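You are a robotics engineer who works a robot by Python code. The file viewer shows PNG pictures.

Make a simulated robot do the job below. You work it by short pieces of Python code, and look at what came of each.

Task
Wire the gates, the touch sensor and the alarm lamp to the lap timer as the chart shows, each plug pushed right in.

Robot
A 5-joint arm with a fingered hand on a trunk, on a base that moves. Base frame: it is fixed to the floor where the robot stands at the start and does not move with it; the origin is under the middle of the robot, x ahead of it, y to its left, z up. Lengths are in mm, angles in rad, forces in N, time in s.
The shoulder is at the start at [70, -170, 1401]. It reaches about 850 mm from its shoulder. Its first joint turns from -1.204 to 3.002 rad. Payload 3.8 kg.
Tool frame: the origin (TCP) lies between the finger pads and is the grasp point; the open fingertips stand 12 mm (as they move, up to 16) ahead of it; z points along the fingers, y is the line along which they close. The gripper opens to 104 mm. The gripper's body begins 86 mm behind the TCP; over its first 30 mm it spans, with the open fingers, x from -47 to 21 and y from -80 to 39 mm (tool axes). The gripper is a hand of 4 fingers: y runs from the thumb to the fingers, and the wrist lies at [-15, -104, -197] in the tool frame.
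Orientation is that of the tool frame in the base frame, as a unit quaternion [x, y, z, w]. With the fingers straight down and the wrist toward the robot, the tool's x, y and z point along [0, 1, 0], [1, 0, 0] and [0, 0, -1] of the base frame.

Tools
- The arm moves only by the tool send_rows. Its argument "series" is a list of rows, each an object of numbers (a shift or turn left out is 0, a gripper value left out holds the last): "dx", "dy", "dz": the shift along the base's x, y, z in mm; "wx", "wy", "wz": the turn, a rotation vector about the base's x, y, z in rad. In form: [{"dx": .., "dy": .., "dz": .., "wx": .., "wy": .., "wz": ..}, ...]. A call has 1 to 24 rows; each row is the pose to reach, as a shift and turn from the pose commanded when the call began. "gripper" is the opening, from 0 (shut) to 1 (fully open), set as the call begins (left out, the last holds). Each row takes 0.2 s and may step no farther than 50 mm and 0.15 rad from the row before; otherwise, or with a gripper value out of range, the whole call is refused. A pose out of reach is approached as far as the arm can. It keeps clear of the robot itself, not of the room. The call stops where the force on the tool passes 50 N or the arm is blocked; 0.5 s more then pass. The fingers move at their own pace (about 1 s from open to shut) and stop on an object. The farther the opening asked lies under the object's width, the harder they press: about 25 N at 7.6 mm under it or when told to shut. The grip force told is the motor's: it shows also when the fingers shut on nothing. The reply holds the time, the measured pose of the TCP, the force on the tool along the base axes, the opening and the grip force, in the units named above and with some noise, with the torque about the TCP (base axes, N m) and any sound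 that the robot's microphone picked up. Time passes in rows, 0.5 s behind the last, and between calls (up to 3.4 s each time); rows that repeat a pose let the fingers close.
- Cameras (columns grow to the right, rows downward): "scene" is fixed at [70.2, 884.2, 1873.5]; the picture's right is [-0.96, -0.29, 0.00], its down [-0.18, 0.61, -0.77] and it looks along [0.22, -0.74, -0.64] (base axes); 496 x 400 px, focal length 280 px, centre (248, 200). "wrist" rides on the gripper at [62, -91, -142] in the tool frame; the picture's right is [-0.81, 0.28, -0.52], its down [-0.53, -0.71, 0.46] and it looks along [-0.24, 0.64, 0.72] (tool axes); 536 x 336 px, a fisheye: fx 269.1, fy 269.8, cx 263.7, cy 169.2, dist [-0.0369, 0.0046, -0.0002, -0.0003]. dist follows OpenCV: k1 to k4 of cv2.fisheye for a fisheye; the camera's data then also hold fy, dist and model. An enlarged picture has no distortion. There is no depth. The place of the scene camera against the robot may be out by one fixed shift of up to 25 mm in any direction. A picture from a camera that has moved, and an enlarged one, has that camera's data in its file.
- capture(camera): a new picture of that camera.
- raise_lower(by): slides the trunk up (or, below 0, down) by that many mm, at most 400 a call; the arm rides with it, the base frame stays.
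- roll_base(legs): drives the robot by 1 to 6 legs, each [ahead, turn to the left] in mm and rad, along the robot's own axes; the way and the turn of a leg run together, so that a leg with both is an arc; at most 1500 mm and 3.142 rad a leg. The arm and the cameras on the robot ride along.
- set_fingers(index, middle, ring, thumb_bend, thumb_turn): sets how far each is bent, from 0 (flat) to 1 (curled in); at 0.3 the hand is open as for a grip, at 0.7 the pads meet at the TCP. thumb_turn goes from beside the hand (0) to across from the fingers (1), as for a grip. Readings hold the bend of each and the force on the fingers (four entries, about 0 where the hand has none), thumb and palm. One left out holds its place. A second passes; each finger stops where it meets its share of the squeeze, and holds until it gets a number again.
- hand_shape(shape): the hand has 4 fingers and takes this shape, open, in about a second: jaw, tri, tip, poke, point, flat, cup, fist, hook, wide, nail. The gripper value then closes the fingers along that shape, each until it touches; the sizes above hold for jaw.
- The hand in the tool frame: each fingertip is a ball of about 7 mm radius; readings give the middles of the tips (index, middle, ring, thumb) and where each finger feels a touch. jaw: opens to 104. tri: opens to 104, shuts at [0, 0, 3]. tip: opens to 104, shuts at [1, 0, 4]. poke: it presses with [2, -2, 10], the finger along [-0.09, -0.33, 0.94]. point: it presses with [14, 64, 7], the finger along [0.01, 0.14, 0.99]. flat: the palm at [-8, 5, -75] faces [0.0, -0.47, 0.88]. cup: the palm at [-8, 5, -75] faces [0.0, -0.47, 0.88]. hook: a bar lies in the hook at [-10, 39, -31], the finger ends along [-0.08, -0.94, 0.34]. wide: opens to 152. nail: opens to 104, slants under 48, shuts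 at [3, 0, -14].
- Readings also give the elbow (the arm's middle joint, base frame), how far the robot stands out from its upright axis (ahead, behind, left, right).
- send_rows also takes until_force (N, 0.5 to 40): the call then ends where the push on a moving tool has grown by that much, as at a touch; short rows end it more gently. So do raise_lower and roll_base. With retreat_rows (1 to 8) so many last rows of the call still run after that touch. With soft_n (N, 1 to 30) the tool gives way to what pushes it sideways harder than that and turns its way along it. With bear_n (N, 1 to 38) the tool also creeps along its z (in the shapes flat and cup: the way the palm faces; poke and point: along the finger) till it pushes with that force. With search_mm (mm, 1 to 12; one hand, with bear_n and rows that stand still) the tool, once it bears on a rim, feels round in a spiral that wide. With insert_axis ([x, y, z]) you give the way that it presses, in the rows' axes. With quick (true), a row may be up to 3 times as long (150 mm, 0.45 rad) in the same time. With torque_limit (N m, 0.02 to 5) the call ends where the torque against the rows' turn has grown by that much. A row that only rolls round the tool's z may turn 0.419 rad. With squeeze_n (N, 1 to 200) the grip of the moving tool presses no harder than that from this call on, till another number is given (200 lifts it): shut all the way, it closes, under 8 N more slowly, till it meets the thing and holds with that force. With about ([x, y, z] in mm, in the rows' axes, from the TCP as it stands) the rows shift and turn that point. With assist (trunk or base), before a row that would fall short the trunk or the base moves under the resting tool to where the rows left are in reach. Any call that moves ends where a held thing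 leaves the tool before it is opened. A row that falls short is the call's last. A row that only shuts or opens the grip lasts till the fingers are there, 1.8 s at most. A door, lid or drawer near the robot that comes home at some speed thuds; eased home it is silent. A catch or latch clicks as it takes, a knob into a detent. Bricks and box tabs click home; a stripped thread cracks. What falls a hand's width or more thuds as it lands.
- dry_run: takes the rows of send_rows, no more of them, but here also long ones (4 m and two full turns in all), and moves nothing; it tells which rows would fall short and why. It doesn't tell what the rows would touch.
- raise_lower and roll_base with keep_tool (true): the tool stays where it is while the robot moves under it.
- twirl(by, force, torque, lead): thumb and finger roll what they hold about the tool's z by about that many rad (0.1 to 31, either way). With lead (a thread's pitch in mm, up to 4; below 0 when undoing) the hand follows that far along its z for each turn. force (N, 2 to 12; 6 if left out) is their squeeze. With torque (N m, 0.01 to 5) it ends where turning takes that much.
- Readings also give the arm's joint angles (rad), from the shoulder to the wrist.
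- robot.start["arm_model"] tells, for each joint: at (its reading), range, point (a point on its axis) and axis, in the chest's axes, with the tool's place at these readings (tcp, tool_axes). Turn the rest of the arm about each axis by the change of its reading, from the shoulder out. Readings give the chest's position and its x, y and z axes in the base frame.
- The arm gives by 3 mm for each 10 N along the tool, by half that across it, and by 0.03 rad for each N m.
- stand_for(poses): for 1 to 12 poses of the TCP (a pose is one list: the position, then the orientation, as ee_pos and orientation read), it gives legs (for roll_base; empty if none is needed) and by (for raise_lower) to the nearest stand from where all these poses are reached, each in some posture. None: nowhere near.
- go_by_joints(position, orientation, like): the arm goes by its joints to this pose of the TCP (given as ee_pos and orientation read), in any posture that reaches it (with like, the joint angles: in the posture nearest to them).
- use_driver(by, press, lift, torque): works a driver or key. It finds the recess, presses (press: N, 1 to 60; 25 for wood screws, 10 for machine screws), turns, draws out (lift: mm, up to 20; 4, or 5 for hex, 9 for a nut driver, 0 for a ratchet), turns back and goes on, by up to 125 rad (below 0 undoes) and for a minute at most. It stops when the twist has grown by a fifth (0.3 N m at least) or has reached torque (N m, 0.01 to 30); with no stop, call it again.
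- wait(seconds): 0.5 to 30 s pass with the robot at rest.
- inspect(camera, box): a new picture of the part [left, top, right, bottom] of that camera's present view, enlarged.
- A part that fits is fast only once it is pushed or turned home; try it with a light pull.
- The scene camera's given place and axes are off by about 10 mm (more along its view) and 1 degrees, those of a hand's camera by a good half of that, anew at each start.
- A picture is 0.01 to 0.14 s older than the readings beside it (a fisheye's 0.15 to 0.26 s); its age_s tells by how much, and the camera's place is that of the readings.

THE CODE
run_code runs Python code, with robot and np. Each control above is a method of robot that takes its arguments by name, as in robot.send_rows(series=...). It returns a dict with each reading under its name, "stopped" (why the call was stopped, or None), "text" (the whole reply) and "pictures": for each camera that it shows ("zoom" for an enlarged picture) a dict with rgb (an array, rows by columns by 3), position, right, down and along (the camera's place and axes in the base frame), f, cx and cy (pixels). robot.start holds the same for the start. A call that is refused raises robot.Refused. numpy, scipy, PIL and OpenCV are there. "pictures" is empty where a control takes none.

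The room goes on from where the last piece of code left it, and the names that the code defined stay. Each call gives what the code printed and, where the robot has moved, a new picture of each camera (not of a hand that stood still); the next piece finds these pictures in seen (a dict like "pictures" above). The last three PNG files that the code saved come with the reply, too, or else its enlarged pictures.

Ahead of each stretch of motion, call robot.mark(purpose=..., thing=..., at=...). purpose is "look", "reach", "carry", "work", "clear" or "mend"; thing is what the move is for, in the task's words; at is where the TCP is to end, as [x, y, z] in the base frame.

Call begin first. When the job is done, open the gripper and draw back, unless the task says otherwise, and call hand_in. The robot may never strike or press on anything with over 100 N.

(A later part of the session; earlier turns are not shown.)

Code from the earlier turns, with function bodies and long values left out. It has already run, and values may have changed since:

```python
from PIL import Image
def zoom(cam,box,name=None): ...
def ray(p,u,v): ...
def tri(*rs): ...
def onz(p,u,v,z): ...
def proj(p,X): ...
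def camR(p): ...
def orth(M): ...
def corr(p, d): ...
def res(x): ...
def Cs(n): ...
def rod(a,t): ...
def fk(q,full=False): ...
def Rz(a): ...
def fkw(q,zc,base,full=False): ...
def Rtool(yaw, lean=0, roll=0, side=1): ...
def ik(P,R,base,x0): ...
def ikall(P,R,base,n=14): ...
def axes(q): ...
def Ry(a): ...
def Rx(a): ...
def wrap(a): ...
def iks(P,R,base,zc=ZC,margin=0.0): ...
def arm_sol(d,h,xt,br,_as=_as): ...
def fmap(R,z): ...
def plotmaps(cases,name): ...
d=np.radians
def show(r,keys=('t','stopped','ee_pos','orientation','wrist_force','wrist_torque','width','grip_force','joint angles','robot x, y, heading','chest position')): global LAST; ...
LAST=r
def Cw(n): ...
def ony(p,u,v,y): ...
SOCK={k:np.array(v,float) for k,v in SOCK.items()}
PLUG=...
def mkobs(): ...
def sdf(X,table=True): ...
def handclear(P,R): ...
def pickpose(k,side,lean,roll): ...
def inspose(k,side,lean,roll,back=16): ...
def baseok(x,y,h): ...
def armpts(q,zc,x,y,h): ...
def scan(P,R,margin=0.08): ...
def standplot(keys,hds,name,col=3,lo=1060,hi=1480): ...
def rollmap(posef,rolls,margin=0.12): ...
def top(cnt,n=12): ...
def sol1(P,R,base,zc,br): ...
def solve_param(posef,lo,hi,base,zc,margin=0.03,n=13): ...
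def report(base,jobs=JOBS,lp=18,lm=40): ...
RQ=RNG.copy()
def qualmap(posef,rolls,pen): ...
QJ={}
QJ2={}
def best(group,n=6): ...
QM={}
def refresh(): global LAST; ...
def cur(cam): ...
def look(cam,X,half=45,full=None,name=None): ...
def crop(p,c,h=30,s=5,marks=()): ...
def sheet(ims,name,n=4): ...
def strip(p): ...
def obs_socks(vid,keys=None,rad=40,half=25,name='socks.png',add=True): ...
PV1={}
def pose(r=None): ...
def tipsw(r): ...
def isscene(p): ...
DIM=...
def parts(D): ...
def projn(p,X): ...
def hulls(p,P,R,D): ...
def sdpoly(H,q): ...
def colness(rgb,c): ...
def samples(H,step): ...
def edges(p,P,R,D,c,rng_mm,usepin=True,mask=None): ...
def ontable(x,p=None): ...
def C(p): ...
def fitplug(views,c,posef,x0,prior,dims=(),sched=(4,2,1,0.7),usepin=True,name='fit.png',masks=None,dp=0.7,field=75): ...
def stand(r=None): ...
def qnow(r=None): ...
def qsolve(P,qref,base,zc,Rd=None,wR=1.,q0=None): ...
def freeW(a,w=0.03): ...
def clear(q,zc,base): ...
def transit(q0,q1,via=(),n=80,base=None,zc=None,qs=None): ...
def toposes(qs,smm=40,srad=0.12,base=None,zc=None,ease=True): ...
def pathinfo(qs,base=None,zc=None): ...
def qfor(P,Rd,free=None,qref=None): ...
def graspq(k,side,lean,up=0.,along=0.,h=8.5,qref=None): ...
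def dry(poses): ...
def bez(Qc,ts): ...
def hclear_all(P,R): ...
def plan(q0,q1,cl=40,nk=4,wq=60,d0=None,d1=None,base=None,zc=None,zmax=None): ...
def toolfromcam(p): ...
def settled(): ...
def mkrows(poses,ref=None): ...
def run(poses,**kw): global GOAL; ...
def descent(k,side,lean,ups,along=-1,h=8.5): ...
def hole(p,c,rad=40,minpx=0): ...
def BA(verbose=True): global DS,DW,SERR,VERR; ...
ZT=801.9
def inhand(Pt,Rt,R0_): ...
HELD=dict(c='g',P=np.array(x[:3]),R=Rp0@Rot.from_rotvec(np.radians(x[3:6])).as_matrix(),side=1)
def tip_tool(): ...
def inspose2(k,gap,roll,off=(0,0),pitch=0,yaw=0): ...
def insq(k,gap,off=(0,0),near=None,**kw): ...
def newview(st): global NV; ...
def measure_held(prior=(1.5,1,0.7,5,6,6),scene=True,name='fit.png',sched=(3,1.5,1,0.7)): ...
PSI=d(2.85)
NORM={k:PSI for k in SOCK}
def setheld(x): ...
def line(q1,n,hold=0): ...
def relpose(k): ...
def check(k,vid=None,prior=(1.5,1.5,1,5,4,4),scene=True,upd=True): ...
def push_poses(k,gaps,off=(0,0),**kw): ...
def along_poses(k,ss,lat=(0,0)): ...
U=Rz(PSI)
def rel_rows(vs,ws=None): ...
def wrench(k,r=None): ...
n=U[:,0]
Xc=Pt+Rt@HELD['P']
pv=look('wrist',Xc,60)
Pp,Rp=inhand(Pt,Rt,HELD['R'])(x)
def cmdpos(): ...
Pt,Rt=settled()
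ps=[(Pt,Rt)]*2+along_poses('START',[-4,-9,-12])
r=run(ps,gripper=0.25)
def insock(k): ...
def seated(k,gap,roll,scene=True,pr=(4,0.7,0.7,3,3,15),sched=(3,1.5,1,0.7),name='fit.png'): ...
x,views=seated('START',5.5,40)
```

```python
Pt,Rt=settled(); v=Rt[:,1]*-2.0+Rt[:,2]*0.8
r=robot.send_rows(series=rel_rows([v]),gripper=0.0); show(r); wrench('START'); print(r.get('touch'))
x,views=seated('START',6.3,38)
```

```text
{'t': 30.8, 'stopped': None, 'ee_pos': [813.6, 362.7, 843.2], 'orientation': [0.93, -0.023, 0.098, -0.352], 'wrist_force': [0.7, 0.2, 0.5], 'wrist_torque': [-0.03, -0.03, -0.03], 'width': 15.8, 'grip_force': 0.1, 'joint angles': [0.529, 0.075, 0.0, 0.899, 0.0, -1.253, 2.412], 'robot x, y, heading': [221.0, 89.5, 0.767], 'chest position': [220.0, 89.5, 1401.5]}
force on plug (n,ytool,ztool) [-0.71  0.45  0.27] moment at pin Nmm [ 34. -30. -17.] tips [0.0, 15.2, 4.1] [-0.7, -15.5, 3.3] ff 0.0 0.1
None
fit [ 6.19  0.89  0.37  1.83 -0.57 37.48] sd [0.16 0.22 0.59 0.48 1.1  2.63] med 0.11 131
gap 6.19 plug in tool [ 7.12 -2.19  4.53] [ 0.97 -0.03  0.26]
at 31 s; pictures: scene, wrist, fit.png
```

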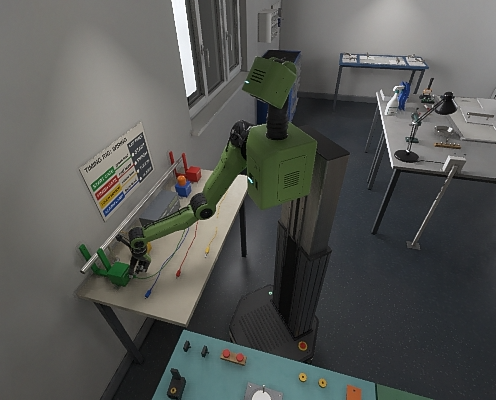

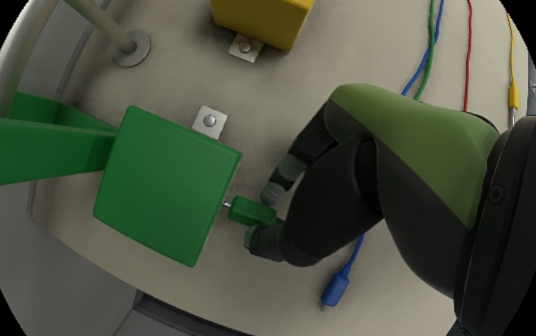

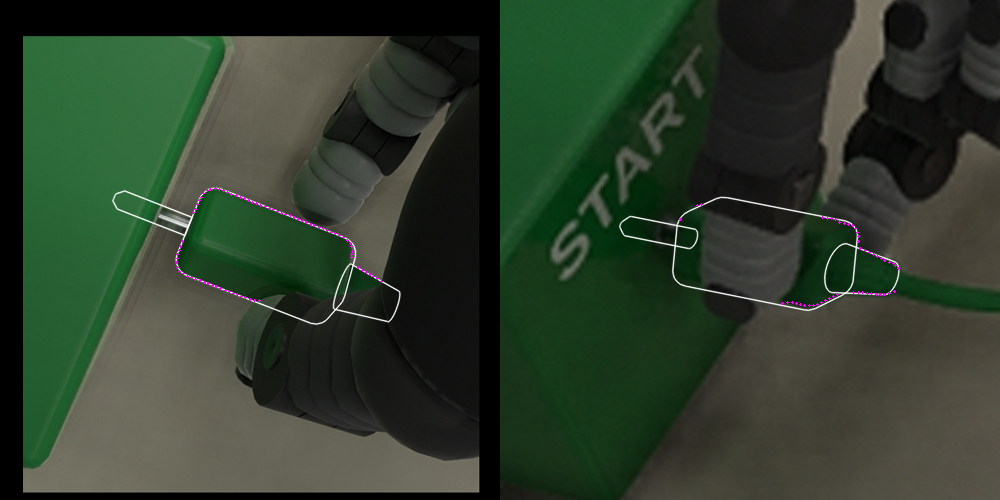

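```python
r=robot.send_rows(series=[dict(dx=0)],gripper=0.0); show(r); wrench('START'); print(r.get('touch'))
def push(k,s,ly=0.,lz=0.,step=1.5,hold=3,**kw):
    # push along the socket's axis by s (commanded), with a bias along the tool's y and z
    Pt,Rt=settled(); n=Rz(NORM[k])[:,0]; yt=Rt[:,1]-n*(n@Rt[:,1]); yt/=np.linalg.norm(yt); zt=Rt[:,2]-n*(n@Rt[:,2])-yt*(yt@Rt[:,2]); zt/=np.linalg.norm(zt)
    m=max(1,int(np.ceil(max(abs(s),abs(ly),abs(lz))/step))); U=Rz(NORM[k]); ps=[]
    for t in np.arange(1,m+1)/m:
        l=(yt*ly+zt*lz)*t; ps+=along_poses(k,[s*t],(l@U[:,1],l@U[:,2]))
    r=robot.send_rows(series=mkrows(ps+[ps[-1]]*hold),**kw); show(r,('t','stopped','ee_pos','wrist_force','width','grip_force')); wrench(k)
    for l in r['text'].split('\n'):
        if any(w in l.lower() for w in('sound','click','heard','mean','slid','slip')): print(l)
    return r
if r['grip_force']>5:
    robot.mark(purpose='work',thing='green plug into START gate',at=(settled()[0]+n*7).round().tolist())
    r=push('START',9,ly=-1.5)
    x,views=seated('START',4,38)
```

```text
{'t': 31.6, 'stopped': None, 'ee_pos': [813.5, 363.0, 842.9], 'orientation': [0.931, -0.023, 0.097, -0.352], 'wrist_force': [0.2, -0.1, -0.8], 'wrist_torque': [0.0, 0.01, 0.03], 'width': 10.1, 'grip_force': 24.8, 'joint angles': [0.531, 0.075, 0.0, 0.899, 0.0, -1.253, 2.412], 'robot x, y, heading': [221.0, 89.5, 0.767], 'chest position': [220.1, 89.6, 1401.5]}
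force on plug (n,ytool,ztool) [-0.19 -0.61 -0.53] moment at pin Nmm [-3. 11. 36.] tips [1.7, 11.4, 3.1] [-0.5, -11.7, 2.7] ff 23.5 23.5
[[1.9, 7.0, 2.5], None, None, [-0.3, -6.8, 1.2]]
{'t': 33.7, 'stopped': None, 'ee_pos': [816.5, 364.5, 843.3], 'wrist_force': [-12.9, -1.6, 1.1], 'width': 10.0, 'grip_force': 24.6}
force on plug (n,ytool,ztool) [12.96 -0.    1.46] moment at pin Nmm [-32.  55. -50.] tips [1.4, 11.2, 3.9] [-2.4, -11.2, 2.1] ff 23.3 23.5
mean force: [-12.75, -2.56, 0.31]
fit [ 6.41 -0.86 -0.34  2.52  2.33 42.45] sd [0.16 0.24 0.59 0.61 1.22 3.64] med 0.15 121
gap 6.41 plug in tool [4.66 0.19 5.2 ] [ 0.97 -0.07  0.22]
at 34 s; pictures: scene, wrist, fit.png
```

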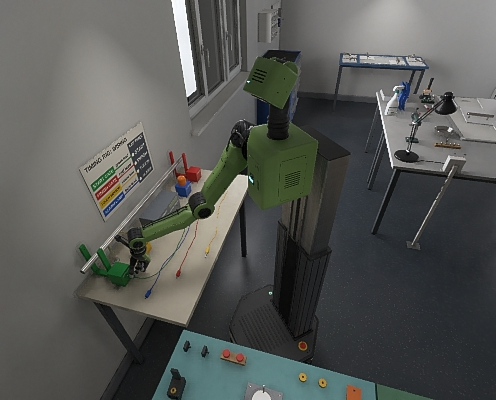

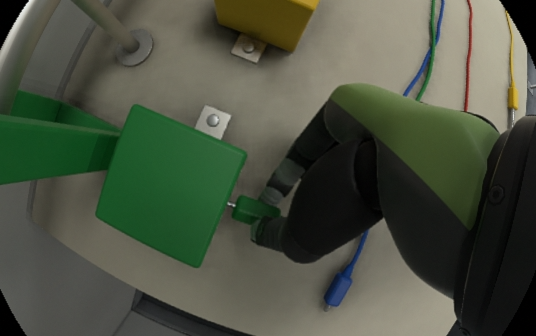

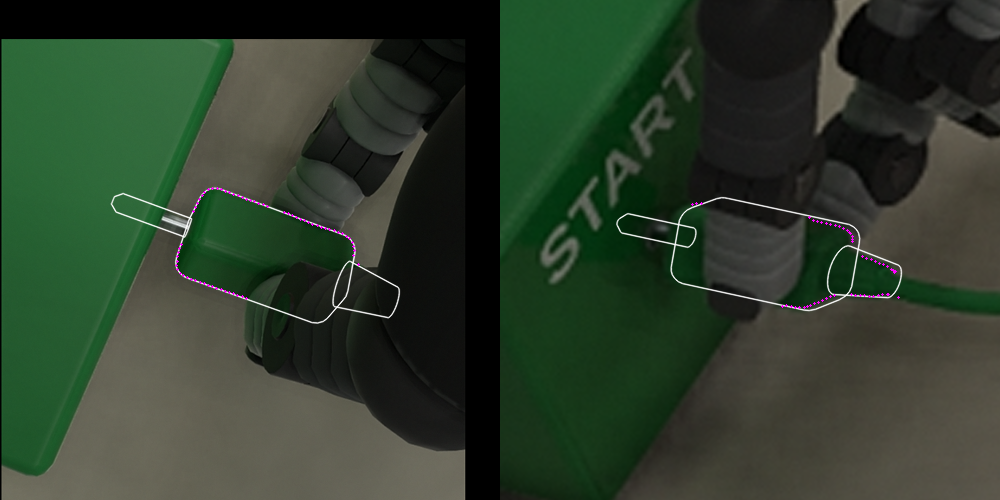

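```python
r=push('START',4.5,ly=-1.2,lz=-0.8,step=1.2)
x,views=seated('START',4,40)
```

```text
{'t': 35.2, 'stopped': None, 'ee_pos': [820.1, 364.9, 844.7], 'wrist_force': [-11.8, -2.0, -2.6], 'width': 10.0, 'grip_force': 24.4}
force on plug (n,ytool,ztool) [11.88 -2.76 -1.06] moment at pin Nmm [-13. -17. -10.] tips [1.4, 11.2, 3.9] [-0.5, -11.2, 2.0] ff 23.7 21.9
mean force: [-12.15, -1.21, -2.17]
heard: snap
fit [ 0.63 -0.57  0.15  1.03 -0.78 40.73] sd [0.33 0.21 0.57 0.66 1.37 4.05] med 0.21 104
gap 0.63 plug in tool [5.88 0.03 5.17] [ 0.97 -0.02  0.24]
at 35 s; pictures: scene, wrist, fit.png
```

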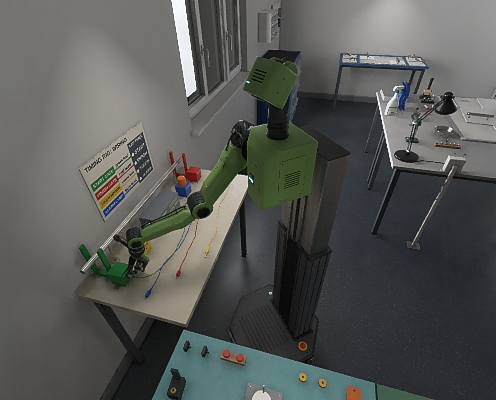

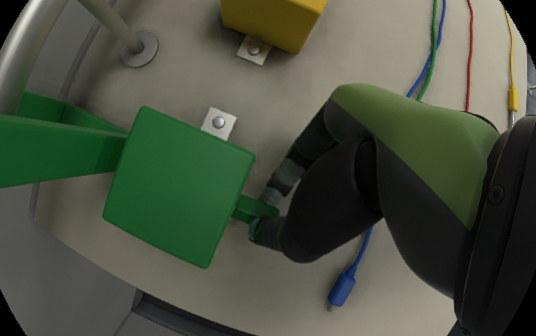

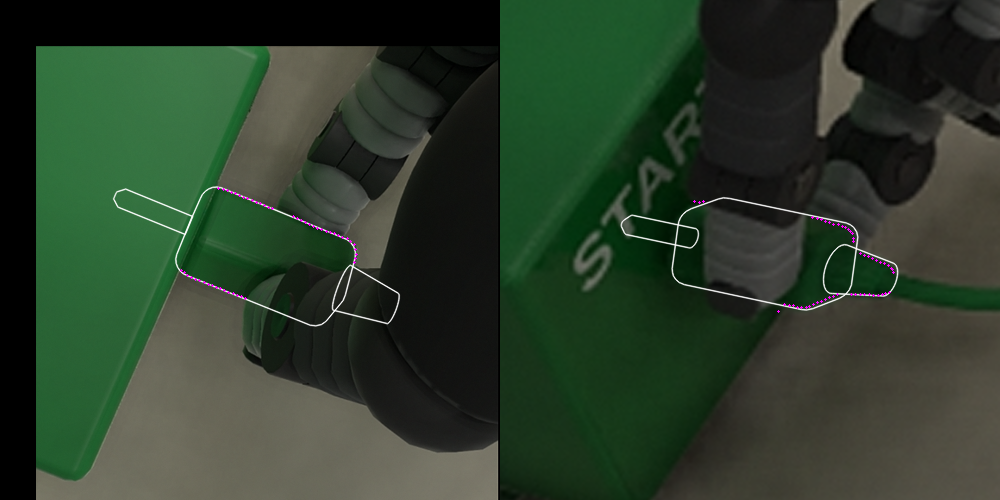

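```python
r=push('START',-10.5,ly=1.5,lz=0.5,step=3)
x,views=seated('START',0.5,40)
```

```text
{'t': 36.7, 'stopped': None, 'ee_pos': [817.5, 364.9, 844.5], 'wrist_force': [-1.4, 1.3, -3.2], 'width': 10.0, 'grip_force': 24.9}
force on plug (n,ytool,ztool) [ 1.33 -1.08 -3.31] moment at pin Nmm [ -4. -47.  41.] tips [1.4, 11.2, 3.9] [1.3, -10.6, 1.6] ff 22.9 21.8
mean force: [-0.21, 1.09, -2.73]
fit [ 0.66  0.53  0.6   0.74 -2.88 38.01] sd [0.31 0.21 0.58 0.67 1.35 3.13] med 0.13 100
gap 0.66 plug in tool [ 8.17 -1.08  4.1 ] [0.96 0.01 0.27]
at 37 s; pictures: scene, wrist, fit.png
```

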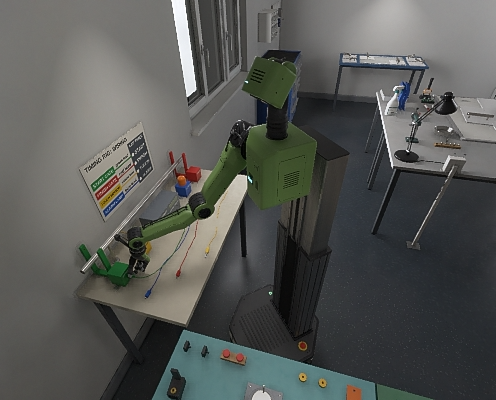

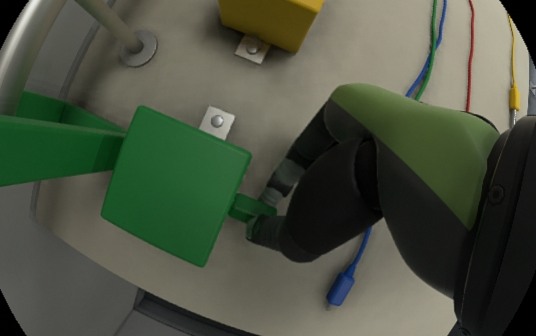

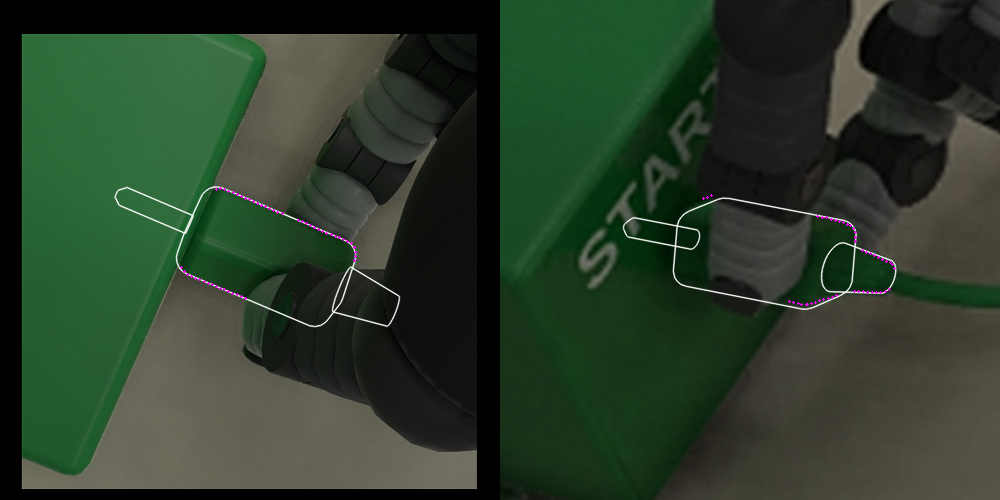

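```python
r=push('START',-2.6,ly=0.5,lz=1.0,step=3,hold=2)
x,views=seated('START',0.5,40)
a=zoom('scene',[95,160,255,310],'s_tab2'); Image.fromarray(a['rgb']).resize((992,800),Image.LANCZOS).save('tab.png')
```

```text
{'t': 37.4, 'stopped': None, 'ee_pos': [818.2, 365.9, 844.3], 'wrist_force': [3.3, -0.5, 0.9], 'width': 10.0, 'grip_force': 25.6}
force on plug (n,ytool,ztool) [-3.27  0.1   1.11] moment at pin Nmm [ 9. 51.  9.] tips [1.2, 10.4, 3.2] [2.1, -11.2, 1.9] ff 22.7 21.5
mean force: [3.3, 0.25, -0.36]
fit [ 0.06  0.51  0.43 -0.71 -2.37 40.13] sd [0.28 0.2  0.58 0.64 1.36 3.51] med 0.11 103
gap 0.06 plug in tool [ 8.48 -0.43  4.76] [0.97 0.03 0.25]
at 37 s; pictures: scene, wrist, fit.png, tab.png
```

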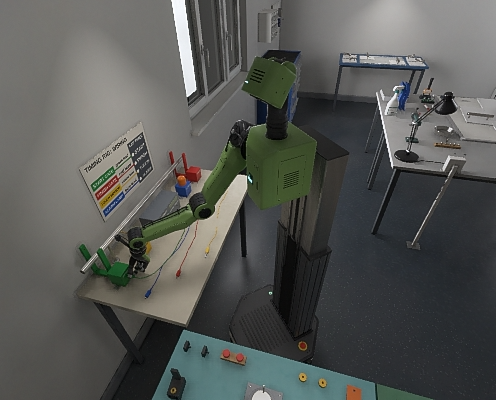

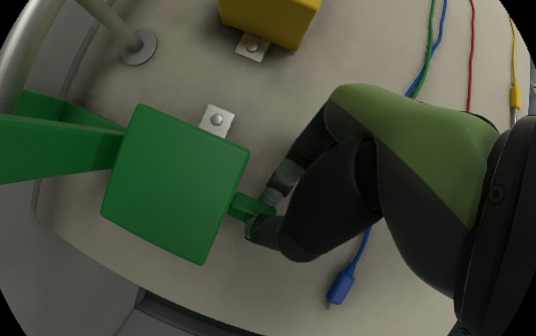

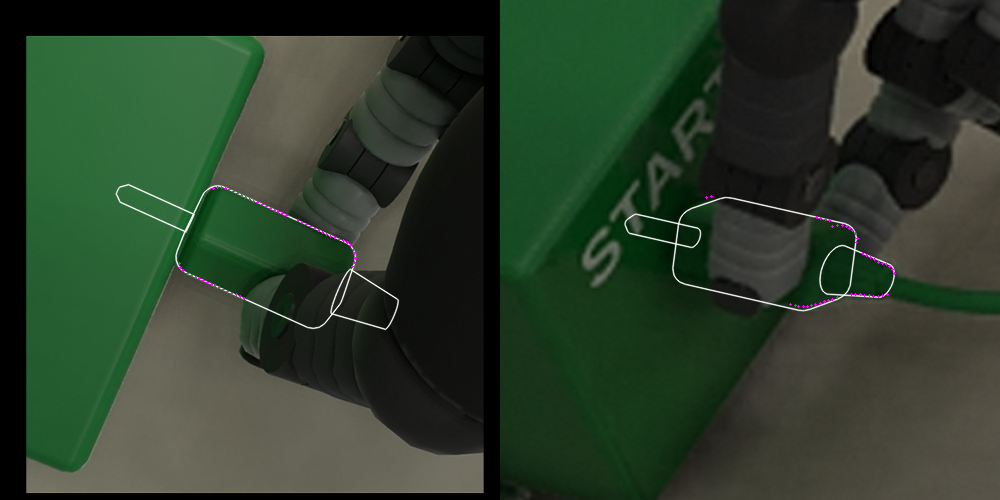

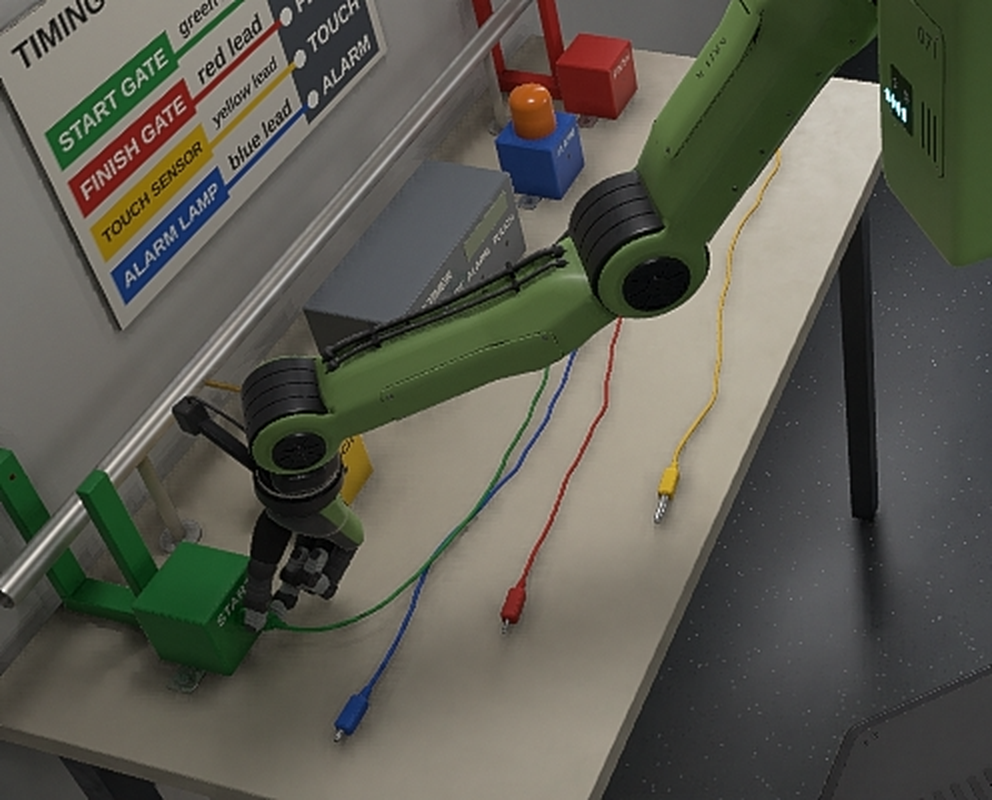

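```python
def findplug(k,c,views,guess=None,dims=(),name='fit.png',sched=(5,3,1.5,1,0.7),pr=(8,8,0.4,10)):
    xy,yaw=guess or PLUG[k]
    x,D=fitplug(views,c,ontable,[xy[0],xy[1],ZT+6.95,yaw],pr,dims=dims,name=name,sched=sched,dp=1.5,field=90 if c=='y' else 75)
    PLUG[k]=([x[0],x[1]],x[3]); return x,D
def views_of(k,cams=('wrist','scene')):
    X=np.r_[PLUG[k][0],ZT+7]; out=[]
    for cam in cams:
        full=cur(cam); dist=np.linalg.norm(X-full['position'])
        p=look(cam,X,20 if cam=='scene' else int(np.clip(269*48/dist,22,70)),full)
        if p is not None: out.append(p)
    return out
x,D=findplug('bL','b',views_of('bL'),([721,402],95),dims=('la','lb','lc','lp','rp'),name='f1.png'); DIM['b'].update(lp=D['lp'],rp=D['rp'])
x,D=findplug('rL','r',views_of('rL',('scene',)),([648,271],100),name='f2.png')
x,D=findplug('yL','y',[PV1['yL']]+views_of('yL',('scene',)),([578,110],102),dims=('la','lb','lc','lp','rp'),name='f3.png'); DIM['y'].update(lp=D['lp'],rp=D['rp'])
```

```text
fit [720.87 404.3  809.25  92.95  14.69   6.67   7.2    9.73   2.74] sd [0.1  0.13 0.16 0.3  0.13 0.2  0.33 0.39 0.24] med 0.08 247
fit [648.29 273.02 808.83 101.91] sd [0.31 0.48 0.4  1.  ] med 0.14 107
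fit [576.02 110.04 808.86 100.92  15.63   6.68   6.22  29.15   3.13] sd [0.06 0.3  0.32 0.13 0.31 0.07 0.52 0.55 0.07] med 0.4 313
at 37 s; pictures: f1.png, f2.png, f3.png
```

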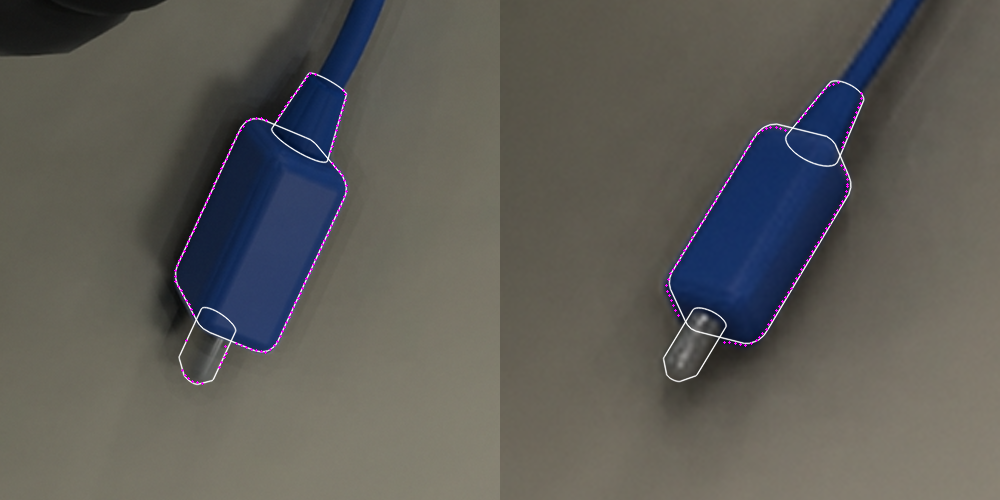

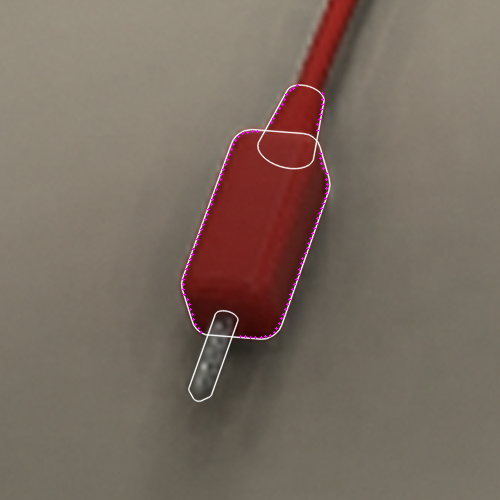

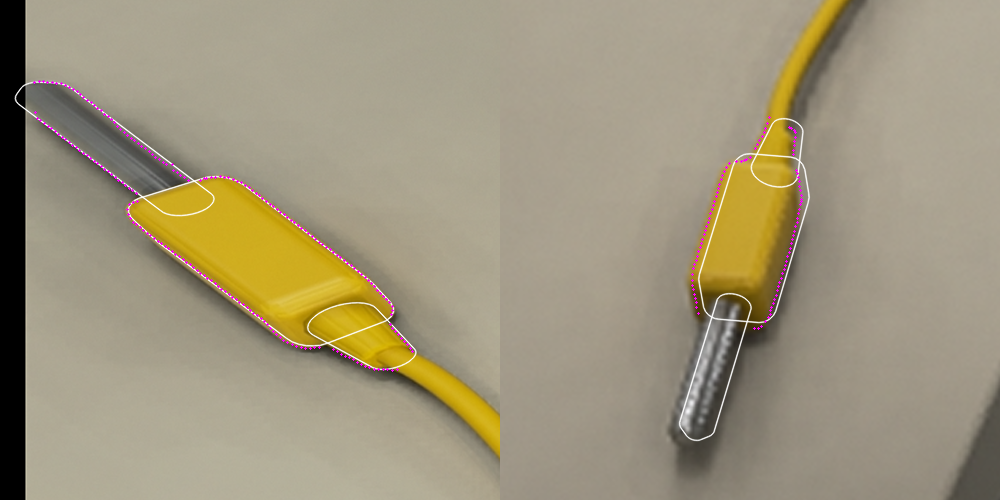

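```python
DIM['b'].update(lp=9.7,rp=2.75); DIM['y'].update(lp=30,rp=3.17)
def jobopts(a,b,side,base,zc,leans,pr=14,verbose=True):
    best=None
    for l in leans:
        s1=solve_param(lambda r:pickpose(a,side,l,r),-pr,pr,base,zc,n=5); s2=solve_param(lambda r:inspose(b,side,l,r,22),*sorted((-20*side,65*side)),base,zc,n=8)
        for r1,qa in s1:
            for r2,qb in s2:
                mg=min(np.minimum(q-RQ[:,0],RQ[:,1]-q).min() for q in (qa,qb)); sc=min(mg,0.5,(pr-abs(r1))/18,(42-abs(r2*side-22))/30)
                if best is None or sc>best[0]: best=(round(sc,2),l,round(r1,1),round(r2,1),qa.round(2).tolist(),qb.round(2).tolist())
    return best
base,zc=stand()
for b_ in [(221,89,44),(221,89,55),(221,89,65),(180,40,55),(180,40,65),(160,0,60),(160,0,70),(150,-60,70)]:
    bb=(b_[0],b_[1],d(b_[2])); print(b_)
    for a,b in (('bL','ALARM'),('rL','tF'),('yL','TOUCHs')):
        o=[(z,jobopts(a,b,1,bb,z,(10,15,20,25,30))) for z in (1280,1340,1401,1450)]
        print('   ',a,[(z,)+t[:4] for z,t in o if t])
```

```text
(221, 89, 44)
    bL [(1340, 0.08, 30, 12.5, -13.0), (1401, 0.09, 30, 12.4, -3.9), (1450, 0.09, 30, 12.3, 2.4)]
    rL [(1280, np.float64(0.22), 30, -8.1, 14.5), (1340, np.float64(0.36), 25, -0.8, 15.0), (1401, np.float64(0.47), 25, -0.2, 19.0), (1450, np.float64(0.46), 25, 0.1, 22.2)]
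    yL [(1280, np.float64(0.24), 30, 4.2, 35.8), (1340, np.float64(0.38), 20, 3.9, 29.8), (1401, np.float64(0.49), 20, 3.6, 31.7), (1450, 0.5, 20, 3.4, 33.3)]
(221, 89, 55)
    bL [(1401, 0.11, 25, 12.0, -16.7), (1450, np.float64(0.14), 30, 10.3, -3.1)]
    rL [(1280, np.float64(0.09), 30, -0.9, 0.2), (1340, np.float64(0.24), 25, 2.4, 2.1), (1401, np.float64(0.41), 20, 6.4, 3.9), (1450, 0.37, 20, 7.4, 8.1)]
    yL [(1340, 0.14, 15, 11.4, 14.3), (1401, 0.21, 25, 10.2, 25.3), (1450, 0.28, 25, 9.0, 28.4)]
(221, 89, 65)
    bL [(1450, np.float64(0.12), 25, 10.6, -14.5)]
    rL [(1340, np.float64(0.14), 30, 6.1, -7.5), (1401, np.float64(0.3), 20, 7.7, -8.4), (1450, 0.29, 20, 8.8, -3.1)]
    yL []
(180, 40, 55)
    bL [(1280, np.float64(0.08), 25, 9.8, 59.2), (1401, np.float64(0.22), 30, 9.3, -10.0), (1450, np.float64(0.12), 30, 10.1, -2.1)]
    rL [(1280, np.float64(0.17), 30, -4.0, 6.2), (1340, np.float64(0.32), 25, 0.4, 7.3), (1401, np.float64(0.49), 20, 5.2, 8.6), (1450, 0.43, 20, 6.3, 12.3)]
    yL [(1280, 0.23, 30, 9.9, 27.3), (1340, np.float64(0.39), 25, 6.6, 25.8), (1401, 0.38, 20, 7.1, 24.7), (1450, 0.37, 20, 7.4, 27.2)]
(180, 40, 65)
    bL [(1401, 0.06, 30, 6.9, -18.1)]
    rL [(1280, np.float64(0.05), 30, -0.1, -8.5), (1340, np.float64(0.23), 30, 1.8, -2.4), (1401, np.float64(0.4), 20, 5.0, -3.2), (1450, np.float64(0.38), 20, 6.4, 1.6)]
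    yL [(1340, np.float64(0.17), 10, 10.4, 4.9), (1401, 0.13, 15, 11.7, 10.3), (1450, 0.12, 25, 11.8, 21.2)]
(160, 0, 60)
    bL [(1280, 0.06, 25, 8.2, 62.3), (1401, np.float64(0.21), 30, 8.8, -12.2)]
    rL [(1280, np.float64(0.16), 30, -3.4, 4.4), (1340, np.float64(0.32), 25, 0.6, 5.6), (1401, np.float64(0.48), 20, 5.0, 7.2), (1450, np.float64(0.4), 20, 6.3, 11.1)]
    yL [(1280, 0.26, 30, 9.4, 25.4), (1340, np.float64(0.4), 20, 6.5, 20.5), (1401, 0.36, 20, 7.5, 23.4), (1450, np.float64(0.27), 25, 7.1, 30.4)]
(160, 0, 70)
    bL [(1340, np.float64(0.06), 30, 3.9, 47.1)]
    rL [(1280, np.float64(0.06), 30, -0.7, -10.7), (1340, np.float64(0.24), 30, 1.5, -4.8), (1401, np.float64(0.41), 15, 5.3, -6.8), (1450, np.float64(0.29), 20, 5.8, 0.5)]
    yL [(1280, np.float64(0.06), 15, 10.0, 3.5), (1340, np.float64(0.27), 10, 8.8, 4.5), (1401, 0.17, 15, 11.0, 9.9), (1450, 0.1, 25, 12.2, 20.0)]
(150, -60, 70)
    bL [(1280, -0.01, 20, 7.8, 64.3), (1340, 0.13, 30, 6.3, 60.1), (1401, 0.05, 30, 8.5, -18.6)]
    rL [(1280, np.float64(0.11), 30, -2.0, -2.1), (1340, np.float64(0.28), 25, 1.3, -0.4), (1401, np.float64(0.42), 20, 4.9, 2.1), (1450, np.float64(0.29), 25, 5.1, 9.9)]
    yL [(1280, np.float64(0.24), 25, 8.5, 16.1), (1340, 0.35, 20, 7.8, 15.8), (1401, 0.24, 25, 9.7, 23.0), (1450, np.float64(0.11), 30, 10.4, 32.2)]
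at 37 s; pictures: none, as the robot has not moved
```

```python
for l in (28,32,36,40):
    for z in (1360,1401.5,1440):
        print(l,z,'pick',[(round(t,1),q.round(2).tolist(),int(handclear(*pickpose('bL',1,l,t)))) for t,q in solve_param(lambda r:pickpose('bL',1,l,r),-20,25,base,z)],'ins',[(round(t,1),q.round(2).tolist()) for t,q in solve_param(lambda r:inspose('ALARM',1,l,r,20),-30,70,base,z)])
for yw in (-10,-5,5,10):
    xy,y0=PLUG['bL']; PLUG['tmp']=(xy,y0+yw); print(yw,[(l,[round(t,1) for t,q in solve_param(lambda r:pickpose('tmp',1,l,r),-20,25,base,1401.5)]) for l in (25,30,35)])
for hd in (30,35,40):
    print(hd,[(l,[(round(t,1),round(q[1],2)) for t,q in solve_param(lambda r:pickpose('bL',1,l,r),-20,25,(221,89,d(hd)),1401.5)]) for l in (25,30,35)])
```

```text
28 1360 pick [(14.2, [0.24, -0.02, 1.31, -0.96, 0.93], 6)] ins [(-11.5, [-0.47, 0.93, 1.29, -1.21, 2.68])]
28 1401.5 pick [(14.1, [0.27, -0.01, 1.12, -0.8, 0.93], 6)] ins [(-5.7, [-0.39, 0.85, 1.12, -1.02, 2.65])]
28 1440 pick [(14.1, [0.32, -0.01, 0.89, -0.62, 0.93], 6)] ins [(-0.7, [-0.28, 0.79, 0.91, -0.83, 2.6])]
32 1360 pick [(10.6, [0.19, -0.02, 1.34, -0.84, 0.95], 8)] ins [(-8.0, [-0.53, 0.95, 1.31, -1.13, 2.8])]
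32 1401.5 pick [(10.5, [0.22, -0.01, 1.14, -0.68, 0.95], 8)] ins [(-1.8, [-0.44, 0.87, 1.14, -0.94, 2.76])]
32 1440 pick [(10.5, [0.28, -0.01, 0.91, -0.51, 0.95], 8)] ins [(3.2, [-0.33, 0.8, 0.93, -0.75, 2.71])]
36 1360 pick [(6.8, [0.14, -0.02, 1.35, -0.71, 0.96], 8)] ins [(-3.4, [-0.59, 0.97, 1.33, -1.04, 2.94])]
36 1401.5 pick [(6.7, [0.18, -0.01, 1.15, -0.55, 0.96], 8)] ins [(3.0, [-0.5, 0.88, 1.15, -0.84, 2.89])]
36 1440 pick [(6.6, [0.24, -0.01, 0.91, -0.37, 0.96], 8)] ins [(8.0, [-0.37, 0.8, 0.93, -0.64, 2.82])]
40 1360 pick [(2.6, [0.1, -0.02, 1.34, -0.56, 0.97], 6)] ins []
40 1401.5 pick [(2.5, [0.15, -0.02, 1.13, -0.4, 0.97], 6)] ins []
40 1440 pick [(2.4, [0.22, -0.01, 0.88, -0.22, 0.97], 6)] ins [(13.7, [-0.41, 0.81, 0.91, -0.52, 2.93])]
-10 [(25, [23.8]), (30, [21.4]), (35, [19.0])]
-5 [(25, [20.6]), (30, [17.3]), (35, [13.9])]
5 [(25, [12.0]), (30, [6.0]), (35, [-0.7])]
10 [(25, [5.6]), (30, [-2.8]), (35, [-13.6])]
30 [(25, [(25.0, np.float64(-0.2))]), (30, [(19.0, np.float64(-0.2))]), (35, [(10.9, np.float64(-0.21))])]
35 [(25, [(22.0, np.float64(-0.13))]), (30, [(16.3, np.float64(-0.14))]), (35, [(9.3, np.float64(-0.14))])]
40 [(25, [(19.0, np.float64(-0.07))]), (30, [(13.9, np.float64(-0.07))]), (35, [(8.3, np.float64(-0.07))])]
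at 37 s; pictures: none, as the robot has not moved
```

```python
x,D=findplug('bR','b',[PV1['bR']],([746,-82],-86),name='f1.png')
PLUG['gR2']=([792,-185],-84); PLUG['bL2']=([722,-55],92); PLUG['yR2']=PLUG['yR']
GX=np.arange(80,361,20.); GY=np.arange(-300,61,20.); GH=np.arange(40,106,5.); GZC=np.arange(1240,1471,20.)
XX,YY,ZZ=np.meshgrid(GX,GY,GZC,indexing='ij')
JOBS=[('bR','ALARM',-1),('gR2','tS',-1),('bL2','tA',1),('rL','tF',1),('rR','FINISH',-1),('yL','TOUCHs',1),('yR2','tT',-1)]
def allqual(jobs):
    for a,b,side in jobs:
        ls=(15,22,30) if side>0 else (30,35,40)
        for l in ls:
            QM[a,l]=qualmap(lambda r:pickpose(a,side,l,r),(-12,0,12),lambda r:(12-abs(r))/15)
            QM[b,l]=qualmap(lambda r:inspose(b,side,l,r,25),np.array([-15,0,15,30,45,60])*side,lambda r:(37-abs(r*side-22))/30)
        QJ[a]=np.max([np.minimum(QM[a,l],QM[b,l]) for l in ls],0); QJ2[a]=np.max([np.minimum(QM[a,l].max(-1),QM[b,l].max(-1)) for l in ls],0)
allqual(JOBS)
def best(group,n=4):
    for mode in (0,1):
        Q=np.min([QJ[a].max(-1) if mode==0 else QJ2[a] for a in group],0)
        for i in np.argsort(-Q.ravel())[:n]:
            ih,ix,iy=np.unravel_index(i,Q.shape); print(mode,GH[ih],GX[ix],GY[iy],round(Q[ih,ix,iy],2),[(a,int(GZC[QJ[a][ih,ix,iy].argmax()]),float(round(QJ[a][ih,ix,iy].max(),2))) for a,_,_ in JOBS])
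    print()
best(['bR','gR2']);best(['bR','gR2','bL2']);best(['bR','gR2','bL2','rL'])
```

```text
fit [744.56 -82.47 808.89 -87.16] sd [0.17 0.16 0.39 0.24] med 0.11 143
0 90.0 160.0 -300.0 0.35 [('bR', 1440, 0.35), ('gR2', 1380, 0.5), ('bL2', 1320, 0.08), ('rL', 1280, 0.21), ('rR', 1440, 0.24), ('yL', 1260, -0.04), ('yR2', 1420, 0.07)]
0 90.0 180.0 -280.0 0.33 [('bR', 1460, 0.33), ('gR2', 1380, 0.5), ('bL2', 1360, 0.06), ('rL', 1300, 0.18), ('rR', 1460, 0.22), ('yL', 1240, -0.19), ('yR2', 1380, -0.07)]
0 90.0 160.0 -280.0 0.32 [('bR', 1440, 0.32), ('gR2', 1400, 0.5), ('bL2', 1340, 0.06), ('rL', 1280, 0.21), ('rR', 1440, 0.18), ('yL', 1300, -0.1), ('yR2', 1400, 0.02)]
0 90.0 140.0 -220.0 0.32 [('bR', 1440, 0.32), ('gR2', 1420, 0.5), ('bL2', 1360, -0.66), ('rL', 1280, 0.21), ('rR', 1400, 0.09), ('yL', 1260, 0.09), ('yR2', 1360, -0.18)]
1 90.0 160.0 -280.0 0.41 [('bR', 1440, 0.32), ('gR2', 1400, 0.5), ('bL2', 1340, 0.06), ('rL', 1280, 0.21), ('rR', 1440, 0.18), ('yL', 1300, -0.1), ('yR2', 1400, 0.02)]
1 85.0 180.0 -260.0 0.4 [('bR', 1440, 0.24), ('gR2', 1360, 0.5), ('bL2', 1360, 0.17), ('rL', 1320, 0.25), ('rR', 1440, 0.24), ('yL', 1240, 0.08), ('yR2', 1360, -0.13)]
1 90.0 160.0 -300.0 0.4 [('bR', 1440, 0.35), ('gR2', 1380, 0.5), ('bL2', 1320, 0.08), ('rL', 1280, 0.21), ('rR', 1440, 0.24), ('yL', 1260, -0.04), ('yR2', 1420, 0.07)]
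1 90.0 160.0 -260.0 0.4 [('bR', 1440, 0.29), ('gR2', 1400, 0.5), ('bL2', 1360, 0.04), ('rL', 1320, 0.2), ('rR', 1420, 0.18), ('yL', 1240, -0.01), ('yR2', 1400, -0.01)]

0 55.0 140.0 0.0 0.27 [('bR', 1320, 0.27), ('gR2', 1280, 0.45), ('bL2', 1400, 0.5), ('rL', 1380, 0.5), ('rR', 1240, -1.0), ('yL', 1340, 0.46), ('yR2', 1340, -0.46)]
0 75.0 120.0 -160.0 0.26 [('bR', 1380, 0.26), ('gR2', 1340, 0.5), ('bL2', 1360, 0.28), ('rL', 1320, 0.33), ('rR', 1340, 0.03), ('yL', 1240, 0.24), ('yR2', 1360, -0.09)]
0 80.0 120.0 -260.0 0.26 [('bR', 1380, 0.27), ('gR2', 1320, 0.36), ('bL2', 1340, 0.26), ('rL', 1240, 0.26), ('rR', 1380, 0.18), ('yL', 1240, -0.41), ('yR2', 1400, 0.14)]
0 80.0 100.0 -280.0 0.26 [('bR', 1360, 0.26), ('gR2', 1280, 0.26), ('bL2', 1300, 0.32), ('rL', 1240, 0.33), ('rR', 1360, 0.15), ('yL', 1240, -0.52), ('yR2', 1380, 0.11)]
1 75.0 100.0 -200.0 0.33 [('bR', 1360, 0.23), ('gR2', 1300, 0.34), ('bL2', 1340, 0.31), ('rL', 1260, 0.31), ('rR', 1340, 0.12), ('yL', 1240, 0.17), ('yR2', 1380, 0.07)]
1 70.0 160.0 -100.0 0.33 [('bR', 1380, 0.14), ('gR2', 1360, 0.5), ('bL2', 1420, 0.3), ('rL', 1380, 0.35), ('rR', 1360, 0.1), ('yL', 1320, 0.33), ('yR2', 1400, -0.38)]
1 75.0 80.0 -200.0 0.33 [('bR', 1340, 0.26), ('gR2', 1300, 0.22), ('bL2', 1320, 0.31), ('rL', 1240, 0.33), ('rR', 1300, -0.05), ('yL', 1240, -0.03), ('yR2', 1360, 0.01)]
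1 70.0 120.0 -140.0 0.32 [('bR', 1360, 0.2), ('gR2', 1320, 0.46), ('bL2', 1360, 0.39), ('rL', 1320, 0.38), ('rR', 1340, 0.04), ('yL', 1240, 0.3), ('yR2', 1340, -0.17)]

0 55.0 140.0 0.0 0.27 [('bR', 1320, 0.27), ('gR2', 1280, 0.45), ('bL2', 1400, 0.5), ('rL', 1380, 0.5), ('rR', 1240, -1.0), ('yL', 1340, 0.46), ('yR2', 1340, -0.46)]
0 75.0 120.0 -160.0 0.26 [('bR', 1380, 0.26), ('gR2', 1340, 0.5), ('bL2', 1360, 0.28), ('rL', 1320, 0.33), ('rR', 1340, 0.03), ('yL', 1240, 0.24), ('yR2', 1360, -0.09)]
0 80.0 120.0 -260.0 0.26 [('bR', 1380, 0.27), ('gR2', 1320, 0.36), ('bL2', 1340, 0.26), ('rL', 1240, 0.26), ('rR', 1380, 0.18), ('yL', 1240, -0.41), ('yR2', 1400, 0.14)]
0 80.0 100.0 -280.0 0.26 [('bR', 1360, 0.26), ('gR2', 1280, 0.26), ('bL2', 1300, 0.32), ('rL', 1240, 0.33), ('rR', 1360, 0.15), ('yL', 1240, -0.52), ('yR2', 1380, 0.11)]
1 70.0 160.0 -100.0 0.33 [('bR', 1380, 0.14), ('gR2', 1360, 0.5), ('bL2', 1420, 0.3), ('rL', 1380, 0.35), ('rR', 1360, 0.1), ('yL', 1320, 0.33), ('yR2', 1400, -0.38)]
1 75.0 80.0 -200.0 0.33 [('bR', 1340, 0.26), ('gR2', 1300, 0.22), ('bL2', 1320, 0.31), ('rL', 1240, 0.33), ('rR', 1300, -0.05), ('yL', 1240, -0.03), ('yR2', 1360, 0.01)]
1 70.0 120.0 -140.0 0.32 [('bR', 1360, 0.2), ('gR2', 1320, 0.46), ('bL2', 1360, 0.39), ('rL', 1320, 0.38), ('rR', 1340, 0.04), ('yL', 1240, 0.3), ('yR2', 1340, -0.17)]
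1 70.0 140.0 -200.0 0.32 [('bR', 1360, 0.07), ('gR2', 1260, 0.38), ('bL2', 1360, 0.37), ('rL', 1300, 0.31), ('rR', 1380, 0.24), ('yL', 1240, 0.3), ('yR2', 1380, 0.02)]
at 37 s; pictures: f1.png
```

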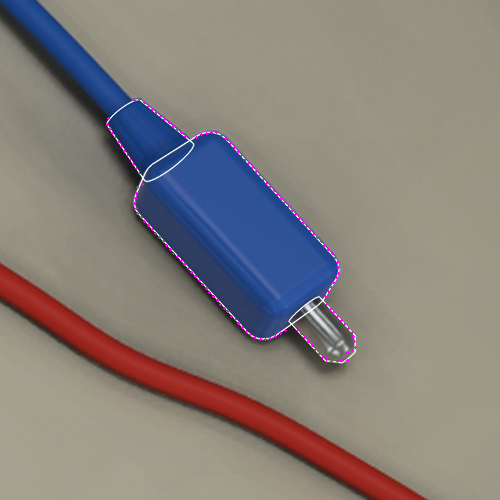

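```python
for b_ in [(143,-2,55),(150,-10,58),(140,-30,60)]:
    bb=(b_[0],b_[1],d(b_[2])); print(b_)
    for a,b,side in JOBS[:4]+[JOBS[5]]:
        for z in (1300,1325,1350,1375):
            t=jobopts(a,b,side,bb,z,(15,20,25,30) if side>0 else (30,33,36,40))
            if t and (b_[0]==143 or a in('bR','gR2')): print('   ',a,z,float(t[0]),t[1:])
```

```text
(143, -2, 55)
    bR 1300 0.24 (33, -3.0, -6.4, [-0.33, 0.82, 1.74, -1.51, 0.94], [-0.81, 1.23, 0.69, 0.85, 0.33])
    bR 1325 0.27 (36, -9.1, -16.7, [-0.23, 0.75, 1.6, -1.5, 0.78], [-0.88, 1.24, 0.87, 0.56, 0.23])
    gR2 1300 0.5 (40, 1.2, 3.4, [-0.53, 1.01, 1.58, -1.26, 1.07], [-0.61, 1.18, 1.43, 0.13, 0.29])
    gR2 1325 0.02 (40, -2.3, 19.5, [-0.45, 0.93, 1.48, -1.21, 0.95], [-0.43, 0.97, 1.13, 0.53, 0.23])
    gR2 1350 0.07 (40, -5.6, -61.8, [-0.36, 0.86, 1.37, -1.16, 0.84], [0.1, 0.6, 1.29, -1.26, -1.23])
    gR2 1375 0.14 (40, -9.0, -59.8, [-0.27, 0.8, 1.23, -1.1, 0.73], [0.1, 0.58, 1.21, -1.16, -1.22])
    bL2 1325 0.27 (15, 3.1, -4.8, [-0.87, 1.19, 1.73, -0.51, 2.09], [0.16, 0.72, 1.2, -1.73, 2.3])
    bL2 1350 0.37 (30, 7.2, 3.7, [-0.78, 1.03, 1.49, -0.11, 2.1], [-0.04, 0.73, 1.34, -1.5, 2.63])
    bL2 1375 0.47 (20, 1.4, 0.5, [-0.69, 0.92, 1.52, -0.33, 1.82], [0.11, 0.68, 1.12, -1.51, 2.42])
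    rL 1300 0.33 (30, -5.3, 12.8, [-0.1, 0.28, 1.76, -0.8, 1.07], [0.15, 0.64, 1.46, -1.68, 2.59])
    rL 1325 0.39 (30, -4.5, 14.4, [-0.1, 0.27, 1.67, -0.73, 1.06], [0.14, 0.62, 1.4, -1.59, 2.61])
    rL 1350 0.45 (25, -0.6, 12.8, [-0.04, 0.24, 1.59, -0.81, 1.0], [0.2, 0.59, 1.26, -1.56, 2.52])
    rL 1375 0.49 (20, 3.7, 11.6, [0.03, 0.22, 1.49, -0.89, 0.94], [0.27, 0.56, 1.1, -1.51, 2.44])
    yL 1300 0.39 (25, 1.9, 28.1, [-0.62, 0.61, 2.12, -0.84, 1.45], [0.45, 0.42, 1.24, -1.59, 2.55])
    yL 1325 0.45 (20, 2.7, 25.6, [-0.55, 0.51, 2.06, -0.9, 1.31], [0.51, 0.41, 1.08, -1.56, 2.47])
    yL 1350 0.5 (20, 3.3, 26.4, [-0.53, 0.47, 1.97, -0.84, 1.26], [0.51, 0.39, 0.99, -1.46, 2.48])
    yL 1375 0.44 (20, 3.9, 27.4, [-0.5, 0.43, 1.88, -0.77, 1.22], [0.52, 0.38, 0.89, -1.36, 2.49])
(150, -10, 58)
    bR 1325 0.24 (33, -4.0, -8.6, [-0.36, 0.8, 1.68, -1.47, 0.99], [-0.82, 1.16, 0.69, 0.8, 0.29])
    gR2 1300 0.41 (40, 2.9, -8.8, [-0.64, 1.04, 1.62, -1.28, 1.22], [-0.74, 1.32, 1.56, -0.13, 0.36])
    gR2 1325 0.5 (40, -0.6, -0.0, [-0.55, 0.96, 1.52, -1.23, 1.09], [-0.63, 1.14, 1.41, 0.07, 0.25])
    gR2 1350 0.29 (40, -4.0, 11.2, [-0.46, 0.89, 1.41, -1.17, 0.97], [-0.49, 0.97, 1.18, 0.37, 0.18])
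    gR2 1375 0.08 (40, -7.2, -61.7, [-0.37, 0.83, 1.28, -1.11, 0.86], [0.06, 0.6, 1.23, -1.19, -1.16])
(140, -30, 60)
    bR 1325 0.23 (30, -1.1, -14.1, [-0.38, 0.82, 1.68, -1.43, 1.09], [-0.93, 1.23, 0.8, 0.65, 0.39])
    bR 1350 0.02 (40, -13.7, -33.0, [-0.16, 0.71, 1.44, -1.51, 0.72], [-0.98, 1.23, 1.09, 0.12, 0.14])
    gR2 1300 0.43 (40, 3.7, -7.0, [-0.61, 1.03, 1.6, -1.29, 1.22], [-0.72, 1.3, 1.52, -0.1, 0.38])
    gR2 1325 0.5 (40, 0.1, 1.2, [-0.52, 0.95, 1.49, -1.24, 1.09], [-0.6, 1.12, 1.37, 0.09, 0.26])
    gR2 1350 0.28 (40, -3.3, 11.6, [-0.44, 0.89, 1.38, -1.18, 0.98], [-0.47, 0.97, 1.15, 0.37, 0.19])
    gR2 1375 0.07 (40, -6.6, -61.8, [-0.35, 0.82, 1.25, -1.12, 0.87], [0.1, 0.61, 1.17, -1.18, -1.16])
at 37 s; pictures: none, as the robot has not moved
```

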